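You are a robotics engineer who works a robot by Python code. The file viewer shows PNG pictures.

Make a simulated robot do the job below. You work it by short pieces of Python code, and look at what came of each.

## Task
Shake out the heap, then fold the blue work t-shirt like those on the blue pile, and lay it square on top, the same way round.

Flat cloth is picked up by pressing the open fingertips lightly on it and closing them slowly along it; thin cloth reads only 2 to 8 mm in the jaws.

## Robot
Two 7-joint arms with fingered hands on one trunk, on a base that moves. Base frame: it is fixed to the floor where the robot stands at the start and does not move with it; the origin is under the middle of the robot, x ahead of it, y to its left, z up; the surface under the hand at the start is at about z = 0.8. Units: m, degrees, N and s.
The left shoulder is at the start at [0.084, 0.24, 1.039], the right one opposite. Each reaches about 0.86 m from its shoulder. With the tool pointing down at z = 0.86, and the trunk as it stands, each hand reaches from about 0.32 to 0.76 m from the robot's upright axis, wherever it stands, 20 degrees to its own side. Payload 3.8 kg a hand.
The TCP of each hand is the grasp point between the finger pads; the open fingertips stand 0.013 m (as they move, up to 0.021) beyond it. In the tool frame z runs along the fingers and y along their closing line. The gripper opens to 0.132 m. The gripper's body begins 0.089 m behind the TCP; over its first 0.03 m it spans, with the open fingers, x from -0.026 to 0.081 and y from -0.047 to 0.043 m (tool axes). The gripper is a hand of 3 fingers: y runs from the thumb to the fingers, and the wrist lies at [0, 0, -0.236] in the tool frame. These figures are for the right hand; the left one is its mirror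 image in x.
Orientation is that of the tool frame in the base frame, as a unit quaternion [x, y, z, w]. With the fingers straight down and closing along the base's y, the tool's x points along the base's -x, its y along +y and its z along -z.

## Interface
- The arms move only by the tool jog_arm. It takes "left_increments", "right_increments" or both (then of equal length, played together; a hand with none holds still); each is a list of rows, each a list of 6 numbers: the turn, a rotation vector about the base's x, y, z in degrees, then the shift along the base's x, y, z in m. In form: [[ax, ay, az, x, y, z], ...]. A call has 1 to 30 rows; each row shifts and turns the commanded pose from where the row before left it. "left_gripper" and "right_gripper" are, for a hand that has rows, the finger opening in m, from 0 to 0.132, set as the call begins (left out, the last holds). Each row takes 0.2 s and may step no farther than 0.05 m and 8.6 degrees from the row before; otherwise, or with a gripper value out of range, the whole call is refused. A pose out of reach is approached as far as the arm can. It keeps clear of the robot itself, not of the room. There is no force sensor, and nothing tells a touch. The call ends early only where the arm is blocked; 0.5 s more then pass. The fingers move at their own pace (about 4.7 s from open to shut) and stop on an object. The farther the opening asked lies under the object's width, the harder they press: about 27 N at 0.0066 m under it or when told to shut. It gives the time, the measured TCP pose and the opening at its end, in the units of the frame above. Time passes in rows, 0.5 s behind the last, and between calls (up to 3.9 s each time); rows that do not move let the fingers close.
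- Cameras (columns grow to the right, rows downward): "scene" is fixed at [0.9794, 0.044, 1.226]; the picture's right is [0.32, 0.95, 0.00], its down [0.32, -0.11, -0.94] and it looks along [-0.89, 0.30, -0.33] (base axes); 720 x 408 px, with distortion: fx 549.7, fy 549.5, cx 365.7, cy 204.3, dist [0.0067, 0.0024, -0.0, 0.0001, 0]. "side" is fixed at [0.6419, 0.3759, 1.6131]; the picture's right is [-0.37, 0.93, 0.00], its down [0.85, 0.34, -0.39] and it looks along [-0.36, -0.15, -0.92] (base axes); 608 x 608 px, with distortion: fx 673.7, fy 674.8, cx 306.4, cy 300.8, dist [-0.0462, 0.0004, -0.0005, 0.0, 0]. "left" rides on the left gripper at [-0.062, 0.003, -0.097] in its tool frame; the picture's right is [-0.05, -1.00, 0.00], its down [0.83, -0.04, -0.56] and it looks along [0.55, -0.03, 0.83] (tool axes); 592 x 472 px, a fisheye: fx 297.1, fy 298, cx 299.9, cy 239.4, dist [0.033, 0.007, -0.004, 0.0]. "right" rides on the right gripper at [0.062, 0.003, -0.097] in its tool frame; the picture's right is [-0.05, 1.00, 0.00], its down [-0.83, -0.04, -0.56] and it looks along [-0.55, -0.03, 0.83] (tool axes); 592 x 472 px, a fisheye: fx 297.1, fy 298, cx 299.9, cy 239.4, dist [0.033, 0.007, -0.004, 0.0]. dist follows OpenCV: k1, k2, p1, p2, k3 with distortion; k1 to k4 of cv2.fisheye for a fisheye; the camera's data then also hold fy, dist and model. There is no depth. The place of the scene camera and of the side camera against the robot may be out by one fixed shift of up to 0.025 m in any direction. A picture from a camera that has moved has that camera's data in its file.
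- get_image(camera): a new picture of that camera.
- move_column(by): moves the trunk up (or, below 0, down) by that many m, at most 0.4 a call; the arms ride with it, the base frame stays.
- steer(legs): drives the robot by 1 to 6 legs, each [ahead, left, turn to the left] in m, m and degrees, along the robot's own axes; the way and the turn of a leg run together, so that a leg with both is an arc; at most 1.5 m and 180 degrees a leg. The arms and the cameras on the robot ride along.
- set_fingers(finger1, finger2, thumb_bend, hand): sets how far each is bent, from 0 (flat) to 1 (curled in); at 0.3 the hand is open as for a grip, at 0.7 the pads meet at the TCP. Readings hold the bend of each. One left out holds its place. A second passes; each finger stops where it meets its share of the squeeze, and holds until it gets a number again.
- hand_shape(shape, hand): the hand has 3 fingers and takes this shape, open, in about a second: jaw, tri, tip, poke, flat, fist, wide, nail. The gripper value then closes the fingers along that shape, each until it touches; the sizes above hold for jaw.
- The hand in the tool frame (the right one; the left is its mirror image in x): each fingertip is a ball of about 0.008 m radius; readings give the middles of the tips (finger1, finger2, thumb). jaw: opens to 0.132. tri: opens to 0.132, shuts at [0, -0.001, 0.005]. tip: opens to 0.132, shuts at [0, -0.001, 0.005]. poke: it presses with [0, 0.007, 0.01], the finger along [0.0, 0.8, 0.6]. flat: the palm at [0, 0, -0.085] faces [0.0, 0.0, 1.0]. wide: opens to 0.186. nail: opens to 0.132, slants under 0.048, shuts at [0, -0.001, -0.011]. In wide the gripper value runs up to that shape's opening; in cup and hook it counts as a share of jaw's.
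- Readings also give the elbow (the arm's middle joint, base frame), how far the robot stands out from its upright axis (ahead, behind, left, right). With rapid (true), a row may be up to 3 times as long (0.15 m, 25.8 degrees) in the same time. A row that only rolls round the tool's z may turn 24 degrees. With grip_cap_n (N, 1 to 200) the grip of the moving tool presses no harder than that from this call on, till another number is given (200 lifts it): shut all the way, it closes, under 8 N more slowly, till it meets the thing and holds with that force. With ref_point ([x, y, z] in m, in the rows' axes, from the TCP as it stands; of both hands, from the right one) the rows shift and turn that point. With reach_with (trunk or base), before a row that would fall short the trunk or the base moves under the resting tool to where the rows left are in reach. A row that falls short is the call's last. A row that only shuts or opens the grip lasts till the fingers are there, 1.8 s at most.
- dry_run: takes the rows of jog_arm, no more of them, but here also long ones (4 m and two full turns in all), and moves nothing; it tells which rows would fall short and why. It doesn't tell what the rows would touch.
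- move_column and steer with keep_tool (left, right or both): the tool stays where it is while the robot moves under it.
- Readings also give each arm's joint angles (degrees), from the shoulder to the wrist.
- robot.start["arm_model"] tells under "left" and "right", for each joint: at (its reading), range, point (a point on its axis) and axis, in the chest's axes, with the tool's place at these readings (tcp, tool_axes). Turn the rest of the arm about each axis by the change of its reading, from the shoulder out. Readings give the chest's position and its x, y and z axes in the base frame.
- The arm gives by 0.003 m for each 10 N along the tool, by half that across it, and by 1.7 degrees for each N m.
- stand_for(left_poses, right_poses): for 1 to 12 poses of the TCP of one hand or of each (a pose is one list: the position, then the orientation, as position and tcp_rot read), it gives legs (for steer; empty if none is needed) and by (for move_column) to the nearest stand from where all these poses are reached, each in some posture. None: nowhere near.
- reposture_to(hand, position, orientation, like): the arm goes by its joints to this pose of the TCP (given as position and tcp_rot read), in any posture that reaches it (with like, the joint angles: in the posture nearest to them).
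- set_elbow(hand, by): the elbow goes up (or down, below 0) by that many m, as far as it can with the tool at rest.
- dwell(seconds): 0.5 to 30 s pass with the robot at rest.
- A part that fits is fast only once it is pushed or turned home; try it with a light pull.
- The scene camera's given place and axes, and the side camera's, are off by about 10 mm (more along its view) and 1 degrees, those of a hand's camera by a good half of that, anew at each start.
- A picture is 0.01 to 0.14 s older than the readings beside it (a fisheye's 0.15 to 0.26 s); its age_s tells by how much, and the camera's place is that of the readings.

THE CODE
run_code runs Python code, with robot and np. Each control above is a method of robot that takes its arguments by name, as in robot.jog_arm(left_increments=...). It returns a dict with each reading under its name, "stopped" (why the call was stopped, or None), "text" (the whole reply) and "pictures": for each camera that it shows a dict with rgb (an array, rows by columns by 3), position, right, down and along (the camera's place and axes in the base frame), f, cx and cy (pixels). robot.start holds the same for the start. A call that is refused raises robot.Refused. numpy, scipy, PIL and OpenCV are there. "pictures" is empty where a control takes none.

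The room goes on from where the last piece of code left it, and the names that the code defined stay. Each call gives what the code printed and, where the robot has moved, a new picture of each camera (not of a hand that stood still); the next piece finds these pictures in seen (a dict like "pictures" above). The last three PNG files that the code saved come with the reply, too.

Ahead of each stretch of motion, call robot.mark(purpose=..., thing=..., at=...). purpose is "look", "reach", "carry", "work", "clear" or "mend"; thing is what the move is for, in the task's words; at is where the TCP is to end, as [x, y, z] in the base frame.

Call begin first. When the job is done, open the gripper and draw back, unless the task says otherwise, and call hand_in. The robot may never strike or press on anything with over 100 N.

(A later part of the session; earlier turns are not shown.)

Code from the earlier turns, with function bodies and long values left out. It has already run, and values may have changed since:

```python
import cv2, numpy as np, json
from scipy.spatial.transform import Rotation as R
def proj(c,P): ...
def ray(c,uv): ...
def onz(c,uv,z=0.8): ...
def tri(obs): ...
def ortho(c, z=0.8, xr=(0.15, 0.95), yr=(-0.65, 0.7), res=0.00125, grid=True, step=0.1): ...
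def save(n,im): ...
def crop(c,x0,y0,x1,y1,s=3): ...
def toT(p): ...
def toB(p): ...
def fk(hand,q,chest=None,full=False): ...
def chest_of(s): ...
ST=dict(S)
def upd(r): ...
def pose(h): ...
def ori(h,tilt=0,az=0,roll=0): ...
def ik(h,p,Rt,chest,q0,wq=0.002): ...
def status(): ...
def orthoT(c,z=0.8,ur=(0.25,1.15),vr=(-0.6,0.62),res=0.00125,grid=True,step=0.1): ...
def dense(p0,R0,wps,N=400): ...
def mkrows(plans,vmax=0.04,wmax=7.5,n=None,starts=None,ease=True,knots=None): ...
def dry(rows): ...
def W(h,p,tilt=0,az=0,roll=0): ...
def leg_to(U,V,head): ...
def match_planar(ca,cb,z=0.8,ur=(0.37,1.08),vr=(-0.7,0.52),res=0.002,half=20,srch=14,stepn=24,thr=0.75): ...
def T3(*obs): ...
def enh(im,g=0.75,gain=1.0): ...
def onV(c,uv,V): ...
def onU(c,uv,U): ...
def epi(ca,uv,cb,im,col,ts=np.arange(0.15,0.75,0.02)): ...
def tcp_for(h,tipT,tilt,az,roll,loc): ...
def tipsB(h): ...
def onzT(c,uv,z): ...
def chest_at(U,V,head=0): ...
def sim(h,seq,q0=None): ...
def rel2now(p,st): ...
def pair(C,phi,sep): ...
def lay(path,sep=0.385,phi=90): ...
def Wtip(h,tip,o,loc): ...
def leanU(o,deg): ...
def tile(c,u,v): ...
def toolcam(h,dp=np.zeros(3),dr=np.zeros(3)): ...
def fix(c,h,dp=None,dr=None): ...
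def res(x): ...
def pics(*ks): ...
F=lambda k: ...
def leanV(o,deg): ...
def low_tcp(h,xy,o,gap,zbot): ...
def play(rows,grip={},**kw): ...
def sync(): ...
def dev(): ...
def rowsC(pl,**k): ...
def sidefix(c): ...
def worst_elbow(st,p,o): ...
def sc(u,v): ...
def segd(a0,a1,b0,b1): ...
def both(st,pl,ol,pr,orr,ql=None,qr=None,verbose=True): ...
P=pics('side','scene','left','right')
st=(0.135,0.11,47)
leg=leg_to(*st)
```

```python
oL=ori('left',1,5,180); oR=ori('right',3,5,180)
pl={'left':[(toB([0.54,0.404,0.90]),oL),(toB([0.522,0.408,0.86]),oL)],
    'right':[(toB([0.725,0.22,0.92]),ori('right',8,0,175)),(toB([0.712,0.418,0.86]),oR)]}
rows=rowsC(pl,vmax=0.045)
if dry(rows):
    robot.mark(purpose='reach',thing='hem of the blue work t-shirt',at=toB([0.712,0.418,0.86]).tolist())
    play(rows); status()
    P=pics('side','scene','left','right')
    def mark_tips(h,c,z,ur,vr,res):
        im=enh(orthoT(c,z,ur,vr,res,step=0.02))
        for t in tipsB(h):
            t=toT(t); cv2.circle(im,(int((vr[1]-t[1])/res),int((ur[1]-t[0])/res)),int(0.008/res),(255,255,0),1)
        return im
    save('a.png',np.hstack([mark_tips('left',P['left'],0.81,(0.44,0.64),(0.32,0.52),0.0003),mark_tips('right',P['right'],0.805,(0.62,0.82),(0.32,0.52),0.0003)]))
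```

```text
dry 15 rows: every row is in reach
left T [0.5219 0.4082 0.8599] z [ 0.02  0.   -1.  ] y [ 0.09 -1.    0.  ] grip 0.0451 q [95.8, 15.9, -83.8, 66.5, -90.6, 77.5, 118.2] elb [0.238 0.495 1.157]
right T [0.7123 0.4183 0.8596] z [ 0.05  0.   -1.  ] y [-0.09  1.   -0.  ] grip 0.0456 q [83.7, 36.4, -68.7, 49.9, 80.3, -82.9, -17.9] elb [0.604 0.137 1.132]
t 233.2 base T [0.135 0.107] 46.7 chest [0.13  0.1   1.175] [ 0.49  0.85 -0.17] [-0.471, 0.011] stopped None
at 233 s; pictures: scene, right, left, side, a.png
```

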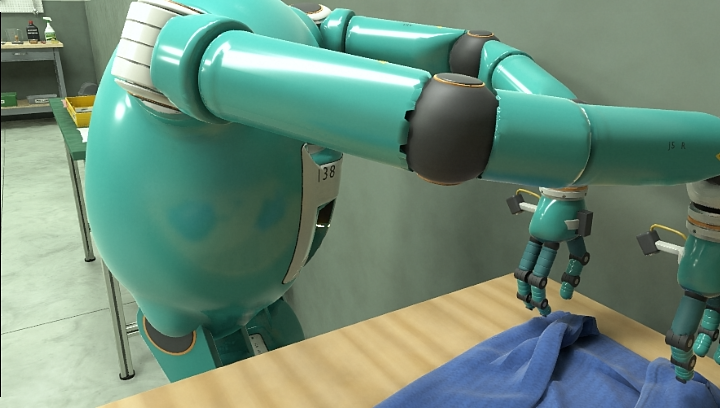

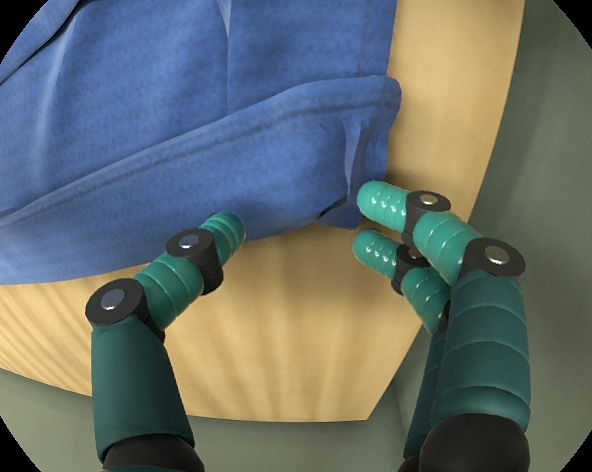

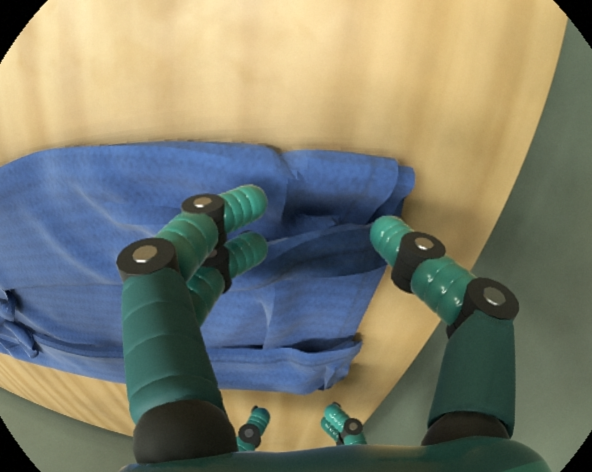

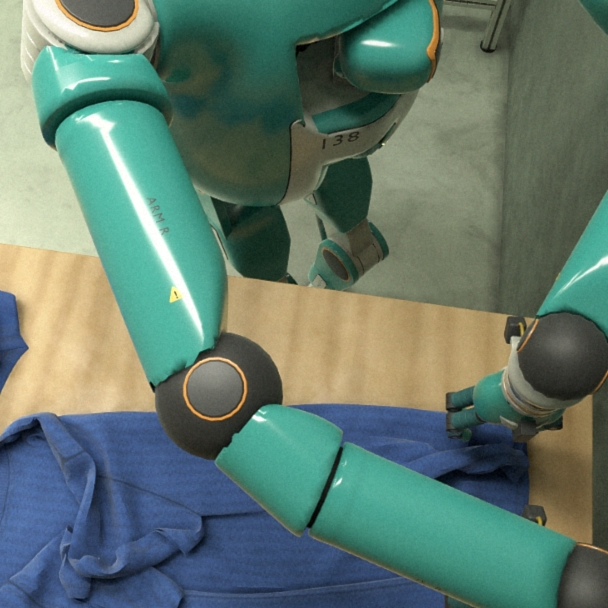

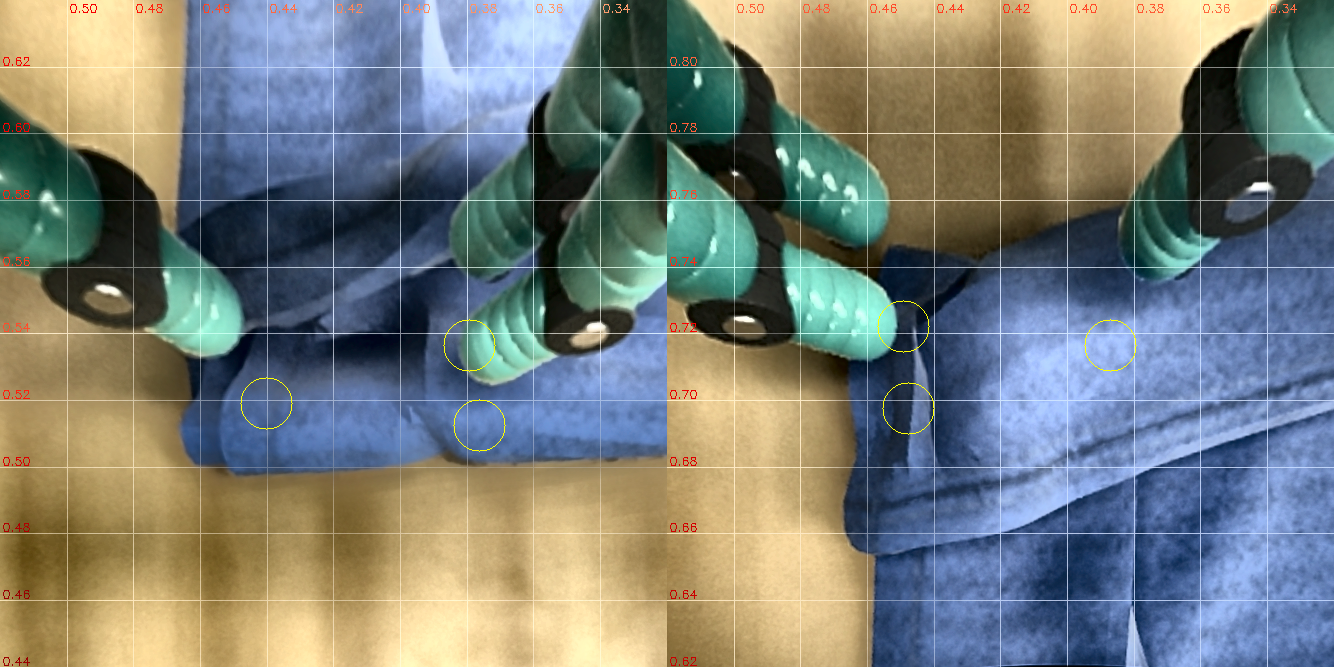

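```python
pL,_=low_tcp('left',[0.524,0.408],oL,0.045,0.803); pR,_=low_tcp('right',[0.711,0.408],oR,0.045,0.798); print(pL,pR)
pl={'left':[(toB(pL+[0,0,0.015]),oL),(toB(pL),oL)],'right':[(toB(pR+[0,0,0.018]),oR),(toB(pR),oR)]}
rows=rowsC(pl,vmax=0.012)
robot.mark(purpose='reach',thing='hem of the blue work t-shirt',at=toB(pR).tolist())
play(rows); dev(); status(); print(ST['left_fingertips'],ST['right_fingertips'])
```

```text
[0.524  0.408  0.8162] [0.711  0.408  0.8116]
dev {'left': [0.2, -0.1, 2.7], 'right': [-1.0, 0.8, 2.3]}
left T [0.5242 0.4079 0.8189] z [ 0.02 -0.   -1.  ] y [ 0.09 -1.    0.  ] grip 0.0451 q [92.4, 12.9, -85.6, 61.9, -92.5, 74.3, 116.3] elb [0.242 0.485 1.132]
right T [0.71   0.4088 0.8139] z [ 0.05  0.01 -1.  ] y [-0.09  1.    0.01] grip 0.0448 q [80.1, 35.9, -70.9, 49.9, 80.0, -77.7, -17.7] elb [0.603 0.131 1.111]
t 235.0 base T [0.135 0.107] 46.7 chest [0.129 0.1   1.175] [ 0.49  0.85 -0.17] [-0.471, 0.011] stopped None
[[-0.0119, 0.0299, 0.0052], [0.012, 0.0304, 0.0059], [-0.0002, -0.0321, 0.0047]] [[0.0123, 0.0296, 0.005], [-0.0122, 0.0299, 0.0052], [-0.0013, -0.0317, 0.0041]]
at 235 s; pictures: scene, right, left, side
```

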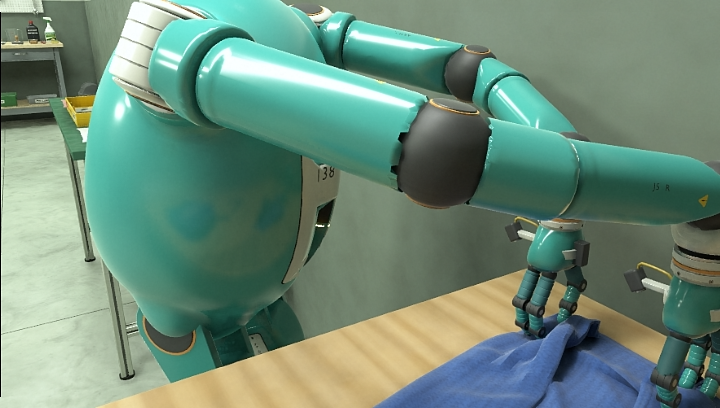

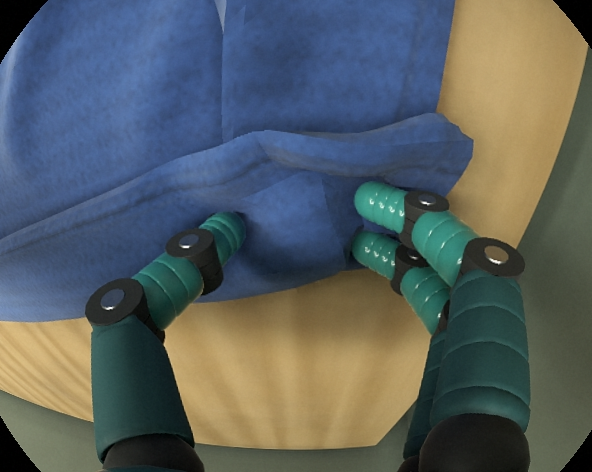

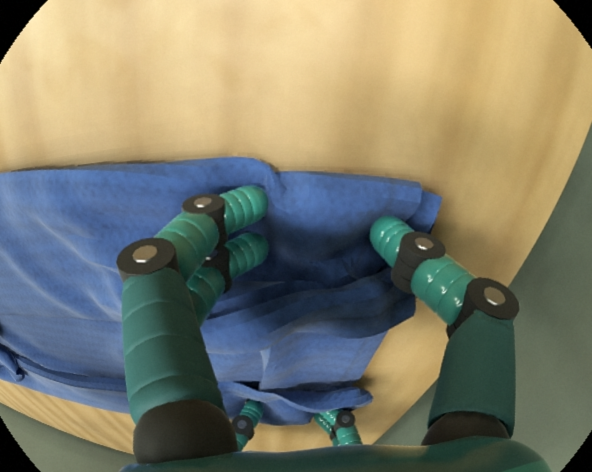

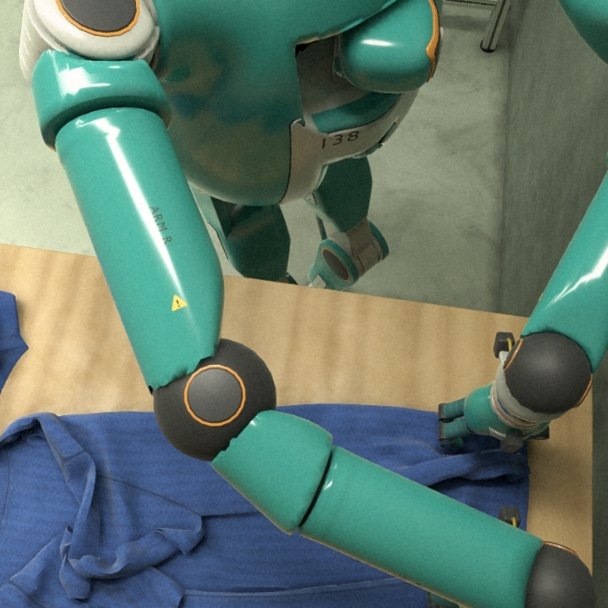

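```python
z=np.zeros((13,6)); z[0,5]=-0.0007
robot.mark(purpose='reach',thing='hem of the blue work t-shirt',at=toB(pR).tolist())
play({'left':z,'right':z},grip={'left':0,'right':0}); dev(); status(); print(ST['left_fingertips'],ST['right_fingertips'])
P=pics('side','scene','left','right')
save('a.png',np.hstack([enh(crop(P['left'],180,100,460,400,2.5)),enh(crop(P['right'],180,60,460,360,2.5))]))
```

```text
dev {'left': [0.6, -1.1, 3.1], 'right': [-0.1, 0.8, 3.3]}
left T [0.5246 0.4069 0.8186] z [ 0.02  0.   -1.  ] y [ 0.09 -1.    0.  ] grip 0.0065 q [92.5, 12.9, -85.7, 62.2, -92.7, 74.2, 116.5] elb [0.242 0.485 1.132]
right T [0.7109 0.4088 0.8142] z [ 0.05  0.01 -1.  ] y [-0.09  1.    0.01] grip 0.007 q [80.2, 36.0, -70.9, 50.1, 80.0, -77.7, -17.7] elb [0.604 0.13  1.111]
t 237.8 base T [0.135 0.107] 46.7 chest [0.13  0.1   1.175] [ 0.49  0.85 -0.17] [-0.471, 0.011] stopped None
[[-0.0119, 0.0108, 0.0031], [0.0117, 0.007, 0.0053], [0.0002, -0.0104, 0.0034]] [[0.0124, 0.016, 0.0032], [-0.0118, 0.0092, 0.0058], [0.0002, -0.0064, 0.0031]]
at 238 s; pictures: scene, right, left, side, a.png
```

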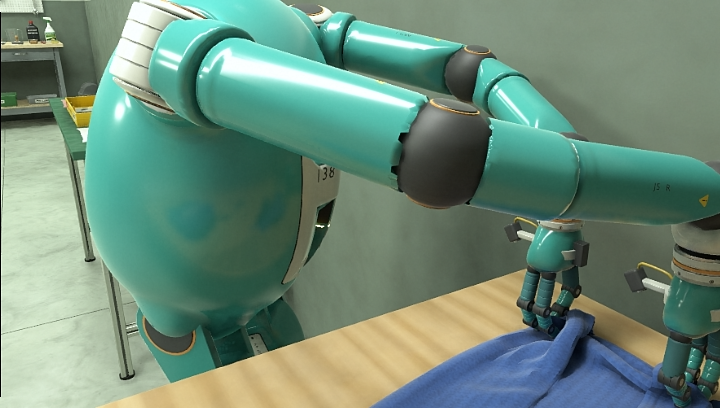

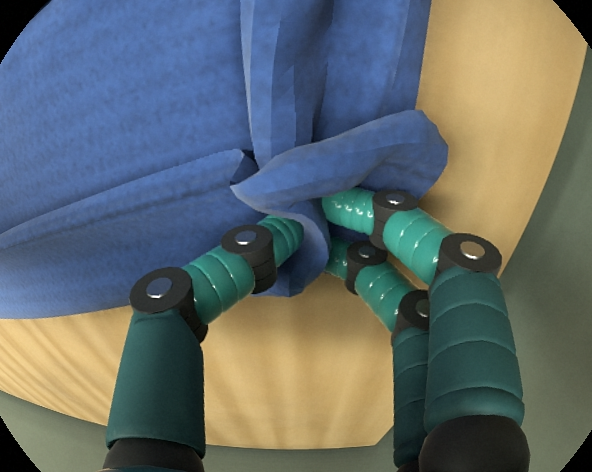

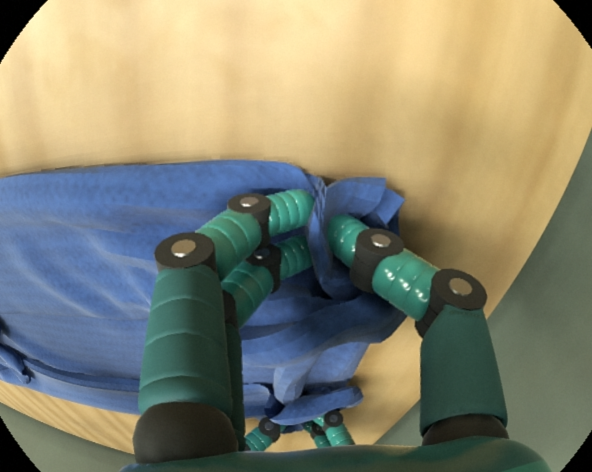

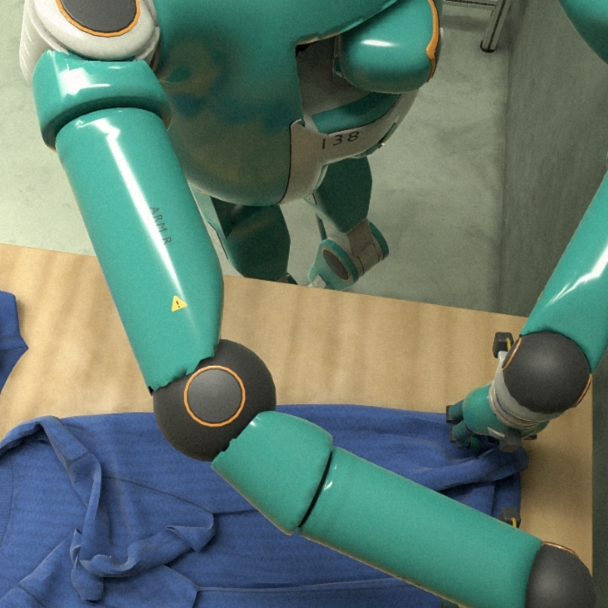

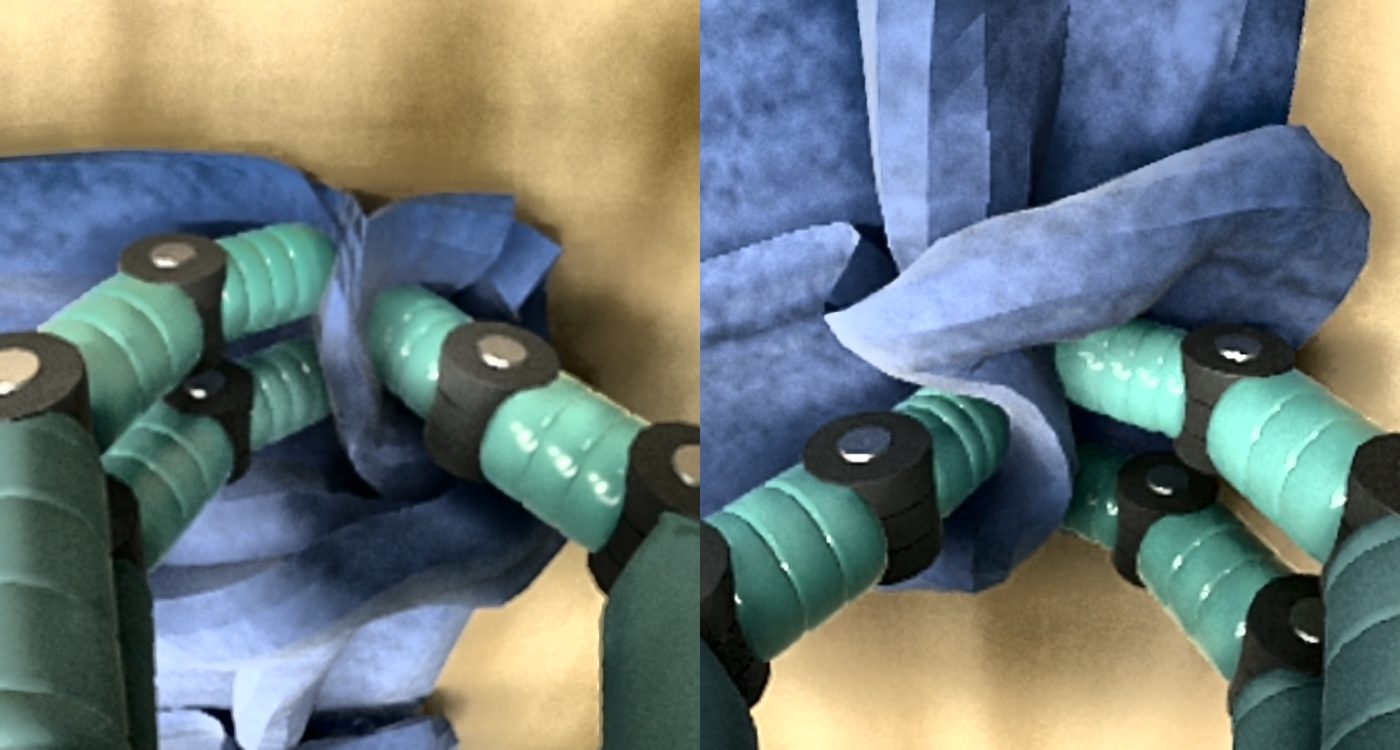

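```python
def oF(h,tilt,yaw,lean): 
    ax=toB([np.cos(np.radians(yaw)),np.sin(np.radians(yaw)),0])
    return R.from_rotvec(np.radians(lean)*ax)*ori(h,tilt,yaw,180)
pl={'left':[(toB([0.528,0.396,0.85]),oF('left',1,5,2)),(toB([0.552,0.338,0.93]),oF('left',4,8,10))],
    'right':[(toB([0.715,0.400,0.843]),oF('right',3,5,2)),(toB([0.737,0.363,0.912]),oF('right',3,8,10))]}
rows=rowsC(pl,vmax=0.018)
if dry(rows):
    robot.mark(purpose='work',thing='blue work t-shirt (fold the hem up to the shoulders)',at=toB([0.598,-0.038,0.84]).tolist())
    play(rows); status()
    P=pics('side','scene','left','right')
    save('a.png',orthoT(sidefix(P['side']),0.805,(0.3,1.0),(-0.35,0.6),0.001))
```

```text
dry 10 rows: every row is in reach
left T [0.5517 0.3382 0.9302] z [ 0.05  0.18 -0.98] y [ 0.14 -0.98 -0.18] grip 0.0062 q [107.5, 5.9, -83.4, 65.6, -92.6, 84.8, 132.6] elb [0.28  0.434 1.205]
right T [0.7372 0.3638 0.9119] z [ 0.02  0.18 -0.98] y [-0.14  0.97  0.18] grip 0.0057 q [79.5, 56.6, -64.2, 73.3, 86.2, -77.6, -18.3] elb [0.649 0.034 1.157]
t 240.6 base T [0.135 0.107] 46.7 chest [0.13  0.101 1.174] [ 0.49  0.85 -0.18] [-0.471, 0.011] stopped None
at 241 s; pictures: scene, right, left, side, a.png
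```

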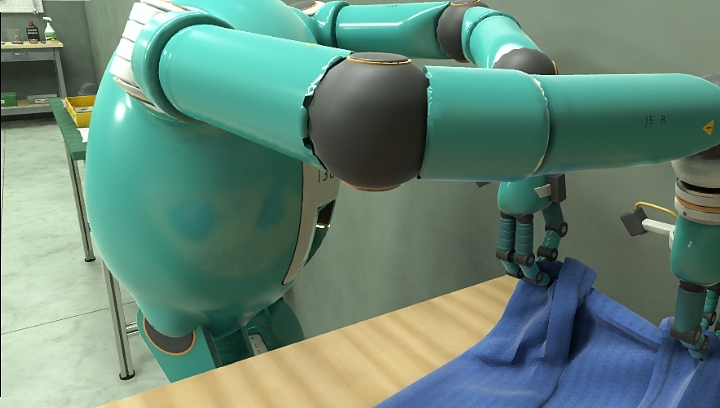

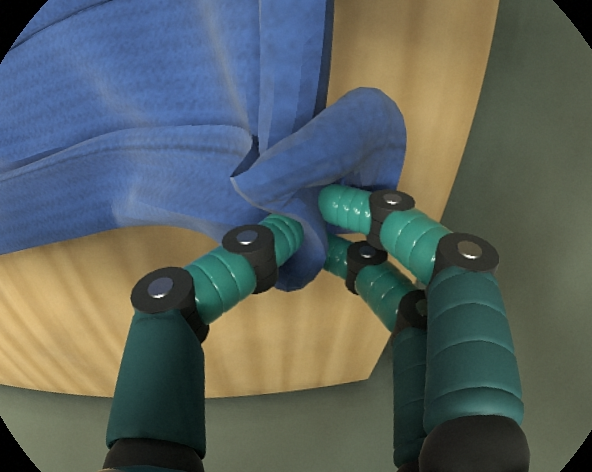

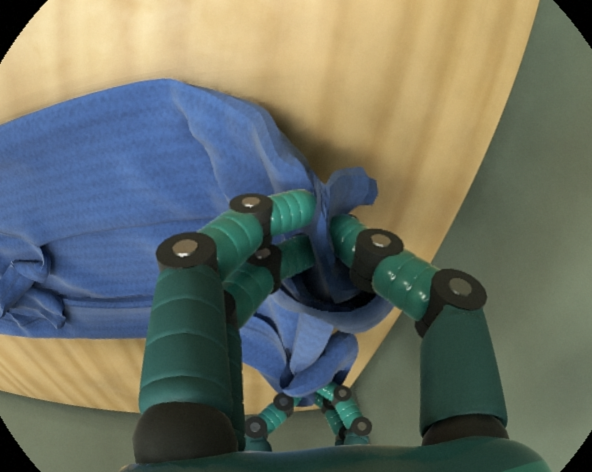

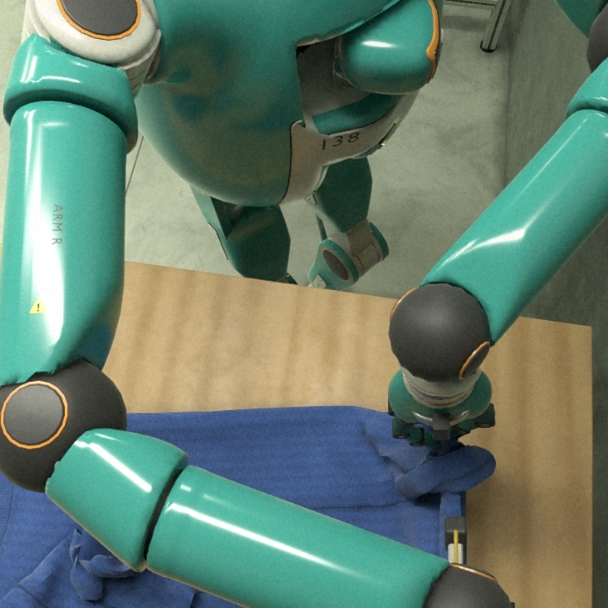

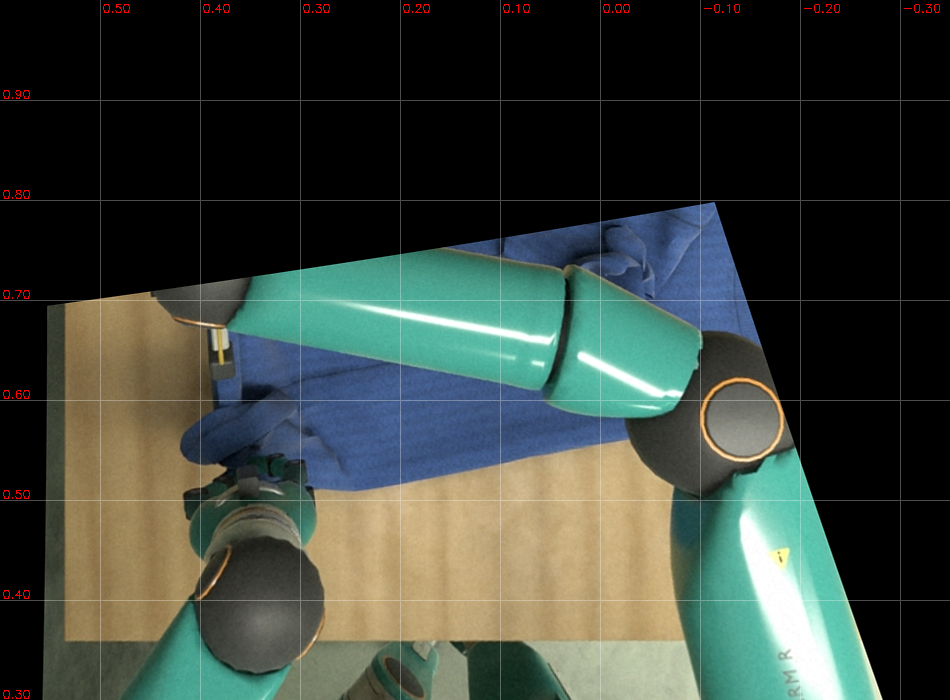

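```python
leg=leg_to(0.143,0.107-0.30,46.7); print(leg)
robot.mark(purpose='work',thing='blue work t-shirt (fold the hem up to the shoulders)',at=toB([0.598,-0.038,0.84]).tolist())
r=upd(robot.steer(legs=[leg])); sync(); status()
P=pics('side','scene','left','right')
save('a.png',orthoT(sidefix(P['side']),0.805,(0.3,1.0),(-0.35,0.6),0.001))
```

```text
[-0.21279418052190588, -0.21219823855274692, 0.0]
left T [0.5656 0.0352 0.9303] z [ 0.05  0.18 -0.98] y [ 0.14 -0.97 -0.18] grip 0.0065 q [107.5, 5.9, -83.4, 65.6, -92.6, 84.8, 132.6] elb [0.293 0.131 1.205]
right T [0.7509 0.0613 0.9119] z [ 0.02  0.18 -0.98] y [-0.14  0.97  0.18] grip 0.0057 q [79.5, 56.5, -64.2, 73.2, 86.2, -77.6, -18.3] elb [ 0.664 -0.268  1.157]
t 243.6 base T [ 0.151 -0.198] 47.1 chest [ 0.145 -0.203  1.174] [ 0.49  0.85 -0.18] [-0.47, 0.011] stopped None
at 244 s; pictures: scene, right, left, side, a.png
```

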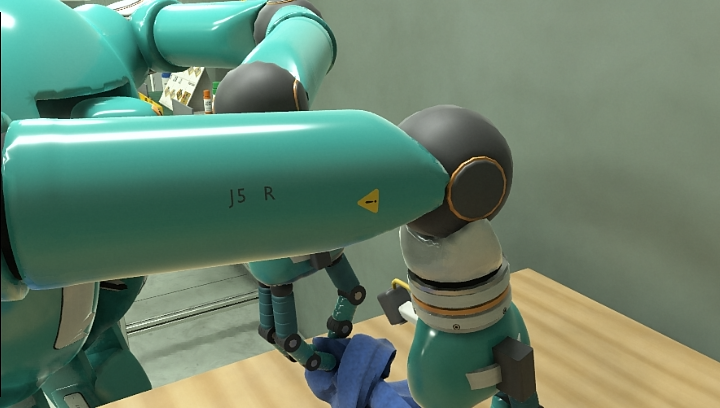

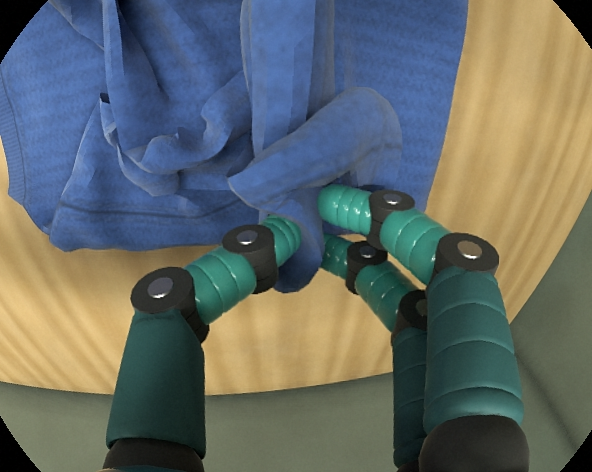

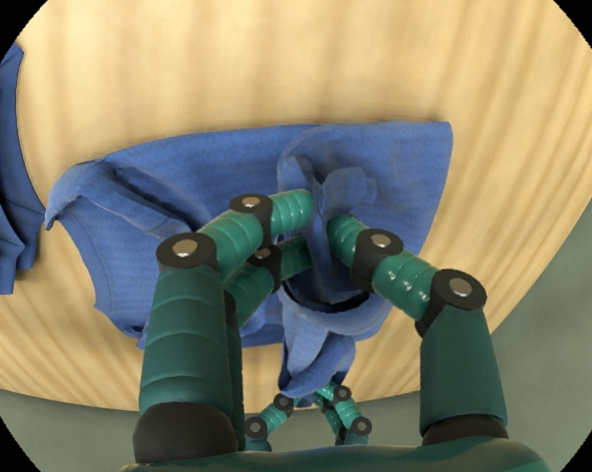

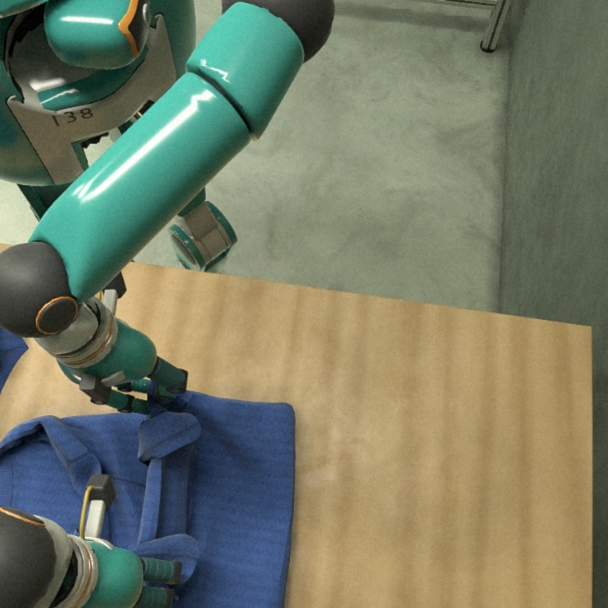

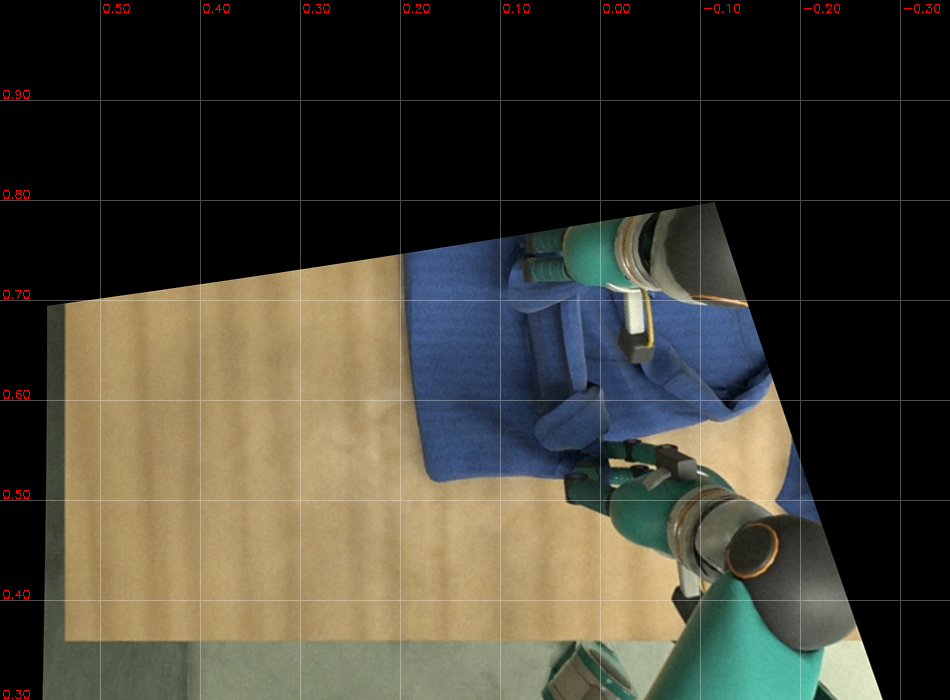

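```python
save('a.png',enh(orthoT(P['left'],0.805,(0.45,0.9),(-0.3,0.27),0.0006,step=0.05)))
save('b.png',enh(orthoT(P['right'],0.803,(0.6,0.9),(-0.3,0.27),0.0006,step=0.05)))
for ln,tl in((30,6),(30,12),(25,8)):
    both((0.151,-0.198,47.1),[0.598,-0.035,0.845],oF('left',tl,14,ln),[0.779,0.005,0.85],oF('right',3,14,ln))
```

```text
(0.151, -0.198, 47.1) gap 0.18 worst (np.float64(0.636), np.float64(-0.086))
   left [ 103.  -23.  -90.   37. -108.   90.  138.] err 0.016 reach 0.607 elb [ 0.32 -0.01  1.13]
   right [ 57.  68. -53.  79.  98. -55. -41.] err 0.0 reach 0.517 elb [ 0.66 -0.37  1.11]
(0.151, -0.198, 47.1) gap 0.184 worst (np.float64(0.615), np.float64(-0.039))
   left [ 102.  -23.  -90.   40. -114.   88.  141.] err 0.005 reach 0.604 elb [ 0.32 -0.01  1.13]
   right [ 57.  68. -53.  79.  98. -55. -41.] err 0.0 reach 0.517 elb [ 0.66 -0.37  1.11]
(0.151, -0.198, 47.1) gap 0.172 worst (np.float64(0.619), np.float64(-0.043))
   left [ 104.  -23.  -90.   35. -106.   86.  137.] err 0.004 reach 0.609 elb [ 0.32 -0.02  1.14]
   right [ 61.  67. -56.  78.  95. -58. -38.] err 0.0 reach 0.518 elb [ 0.67 -0.36  1.12]
at 244 s; pictures: a.png, b.png
```

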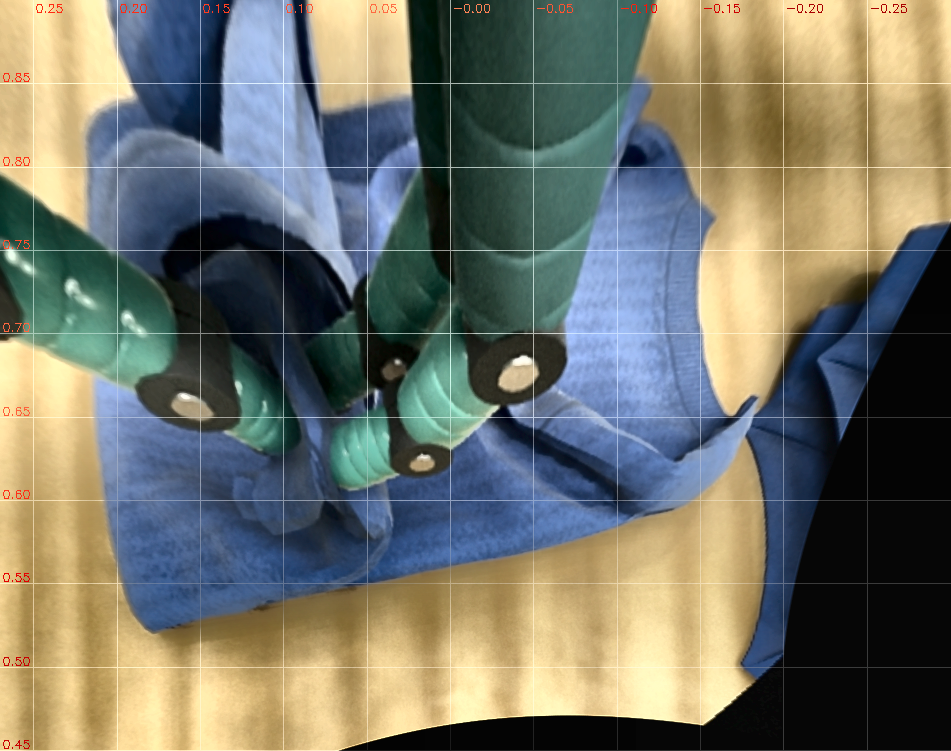

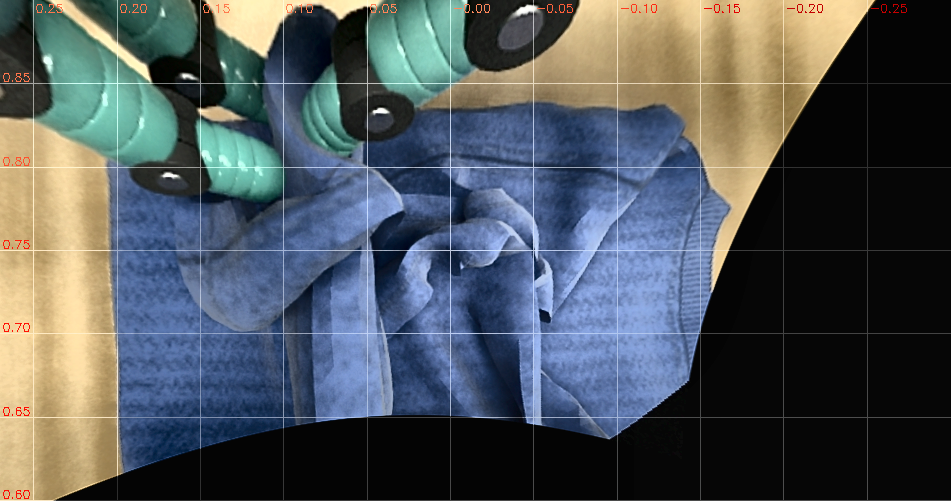

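```python
def tryhem(lnL,tlL):
    pl={'left':[(toB([0.583,-0.005,0.895]),oF('left',(4+tlL)/2+2,10,(10+lnL)/2)),(toB([0.596,-0.043,0.845]),oF('left',tlL,12,lnL))],
        'right':[(toB([0.766,0.027,0.888]),oF('right',3,10,20)),(toB([0.778,-0.005,0.85]),oF('right',3,12,30))]}
    rows=rowsC(pl,vmax=0.016,wmax=4); return rows,dry(rows)
for a in((28,18),(24,15),(20,12),(16,10)):
    print(a); tryhem(*a)
```

```text
(28, 18)
dry 10 rows: every row is in reach
(24, 15)
dry 10 rows: every row is in reach
(20, 12)
dry 10 rows: every row is in reach
(16, 10)
dry 10 rows: every row is in reach
at 244 s; pictures: scene, side
```

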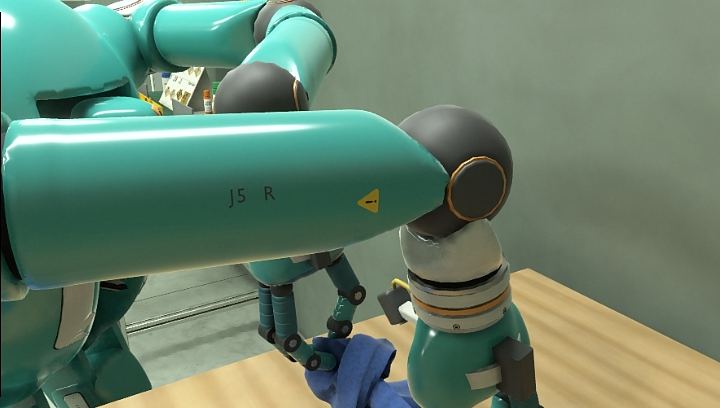

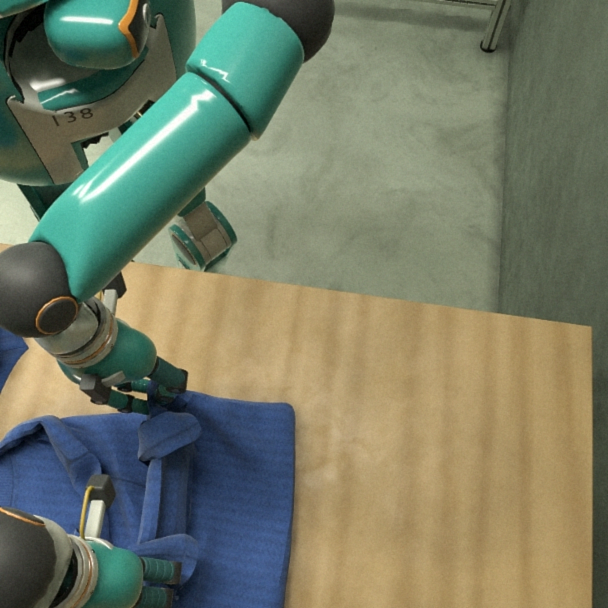

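```python
rows,ok=tryhem(27,16)
if ok:
    robot.mark(purpose='work',thing='blue work t-shirt (fold the hem up to the shoulders)',at=toB([0.596,-0.043,0.845]).tolist())
    play(rows); dev(); status()
    P=pics('side','scene','left','right')
    save('a.png',orthoT(sidefix(P['side']),0.805,(0.3,1.0),(-0.35,0.6),0.001))
```

```text
dry 10 rows: every row is in reach
dev {'left': [-0.1, 0.7, 0.4], 'right': [-0.3, 0.1, -0.2]}
left T [ 0.5959 -0.0423  0.8454] z [ 0.18  0.48 -0.86] y [ 0.18 -0.87 -0.45] grip 0.0062 q [106.7, -19.0, -96.8, 49.7, -107.3, 81.4, 146.7] elb [0.323 0.005 1.151]
right T [ 0.7777 -0.0049  0.8498] z [-0.05  0.5  -0.86] y [-0.18  0.85  0.5 ] grip 0.0054 q [55.9, 69.6, -53.2, 81.4, 97.5, -52.9, -38.7] elb [ 0.66  -0.385  1.114]
t 246.1 base T [ 0.151 -0.198] 47.1 chest [ 0.145 -0.203  1.174] [ 0.49  0.85 -0.18] [-0.47, 0.011] stopped None
at 246 s; pictures: scene, right, left, side, a.png
```

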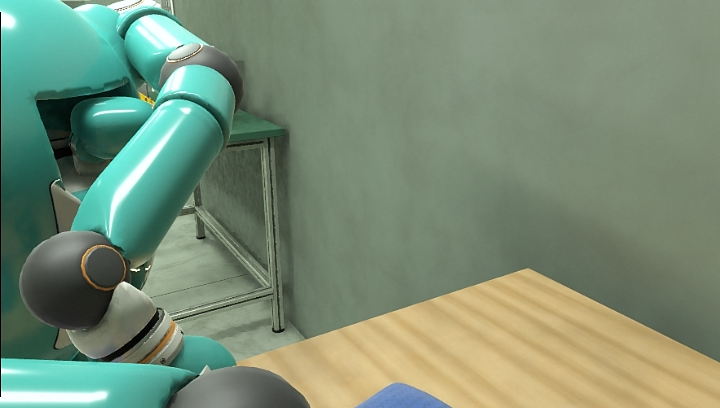

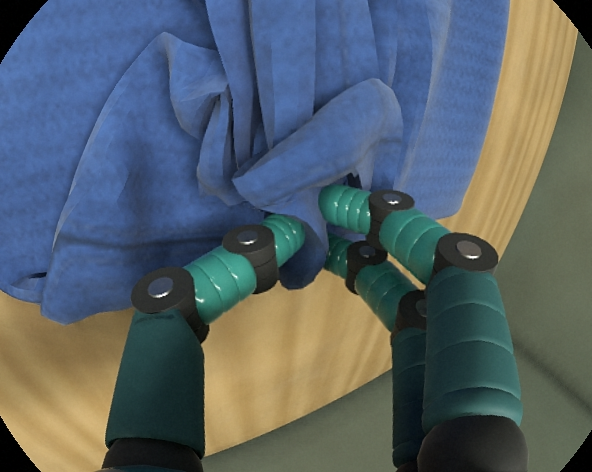

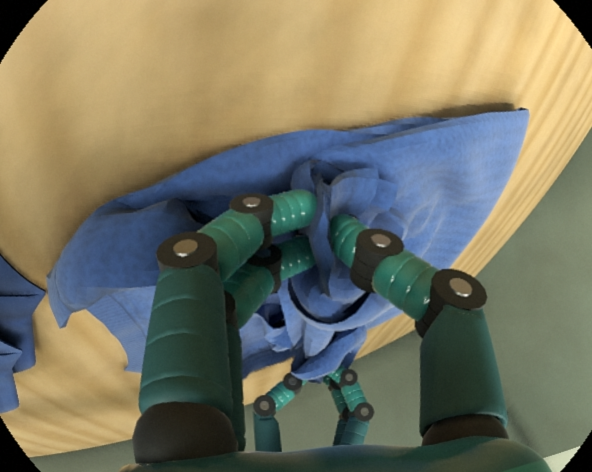

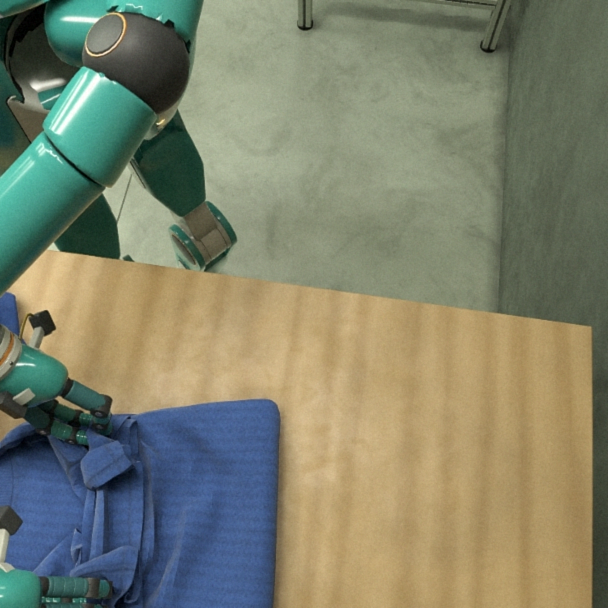

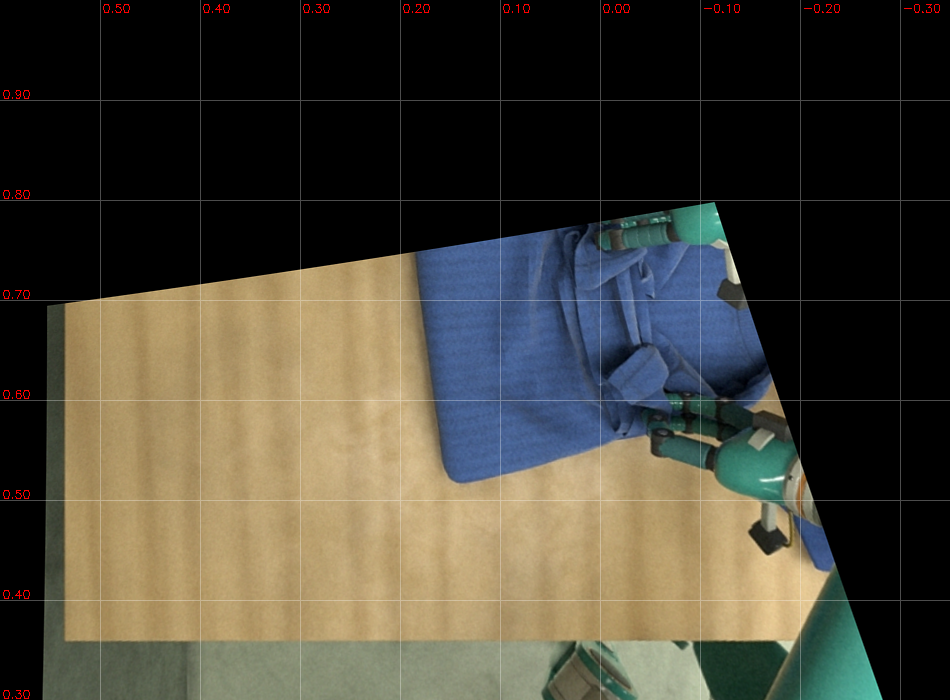

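```python
pl={'left':[(toB([0.597,-0.056,0.856]),oF('left',16,12,22)),(toB([0.596,-0.078,0.872]),oF('left',18,12,14)),(toB([0.575,-0.07,0.94]),oF('left',14,10,5))],
    'right':[(toB([0.780,-0.018,0.861]),oF('right',3,12,24)),(toB([0.783,-0.042,0.878]),oF('right',3,12,16)),(toB([0.78,-0.09,0.96]),oF('right',3,10,5))]}
rows=rowsC(pl,vmax=0.02,wmax=5,knots=[2.5,2.5,4])
rows={h:np.vstack([np.zeros((3,6)),v]) for h,v in rows.items()}
if dry(rows):
    robot.mark(purpose='clear',thing='blue work t-shirt',at=toB([0.78,-0.09,0.96]).tolist())
    play(rows,grip={'left':0.035,'right':0.035}); status()
    P=pics('side','scene','left','right')
    save('a.png',orthoT(sidefix(P['side']),0.805,(0.3,1.0),(-0.35,0.6),0.001))
```

```text
dry 14 rows: every row is in reach
left T [ 0.5745 -0.0701  0.9403] z [ 0.22  0.12 -0.97] y [ 0.18 -0.98 -0.09] grip 0.0348 q [109.8, 1.0, -80.6, 75.3, -98.8, 79.2, 150.7] elb [0.306 0.103 1.208]
right T [ 0.7799 -0.0903  0.9604] z [ 0.04  0.09 -1.  ] y [-0.17  0.98  0.08] grip 0.0354 q [73.4, 79.5, -58.8, 90.5, 92.4, -83.8, -24.7] elb [ 0.666 -0.392  1.197]
t 251.4 base T [ 0.151 -0.198] 47.1 chest [ 0.145 -0.203  1.174] [ 0.49  0.85 -0.18] [-0.47, 0.011] stopped None
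at 251 s; pictures: scene, right, left, side, a.png
```

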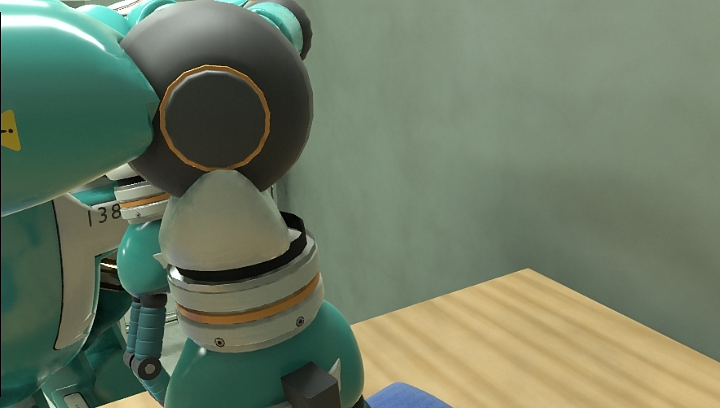

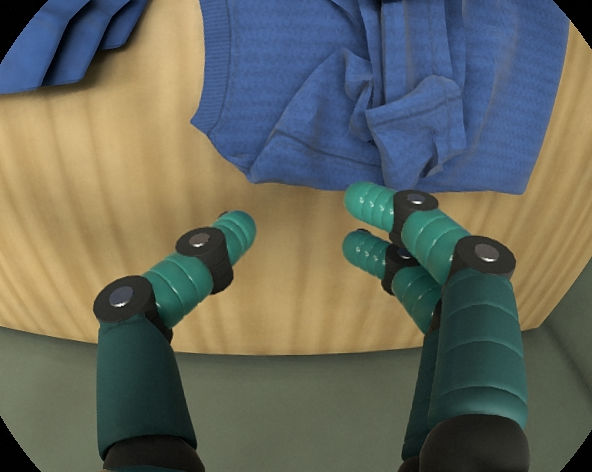

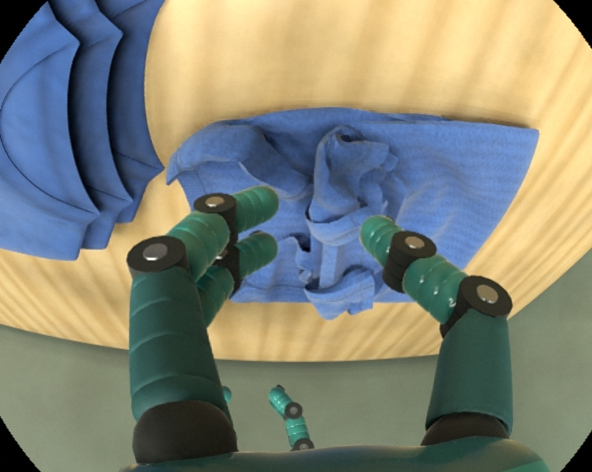

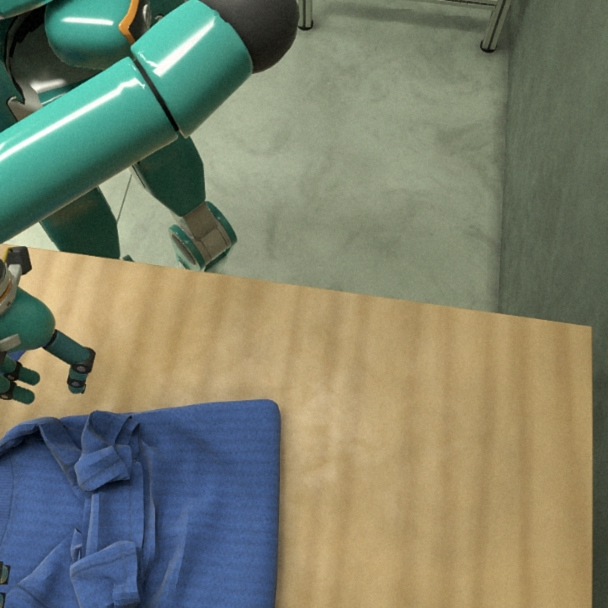

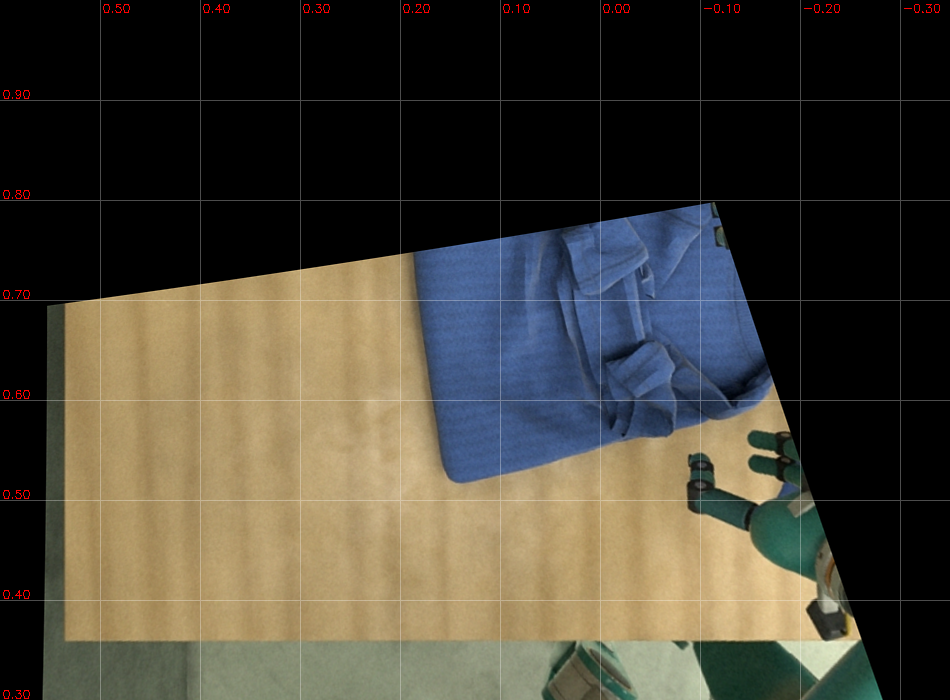

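```python
P2=P
save('a.png',enh(crop(P['left'],0,0,592,340,2.4)))
save('b.png',enh(crop(P['right'],0,0,592,240,2.4)))
save('c.png',enh(crop(P['side'],0,380,320,608,4)))
```

```text
at 251 s; pictures: a.png, b.png, c.png
```

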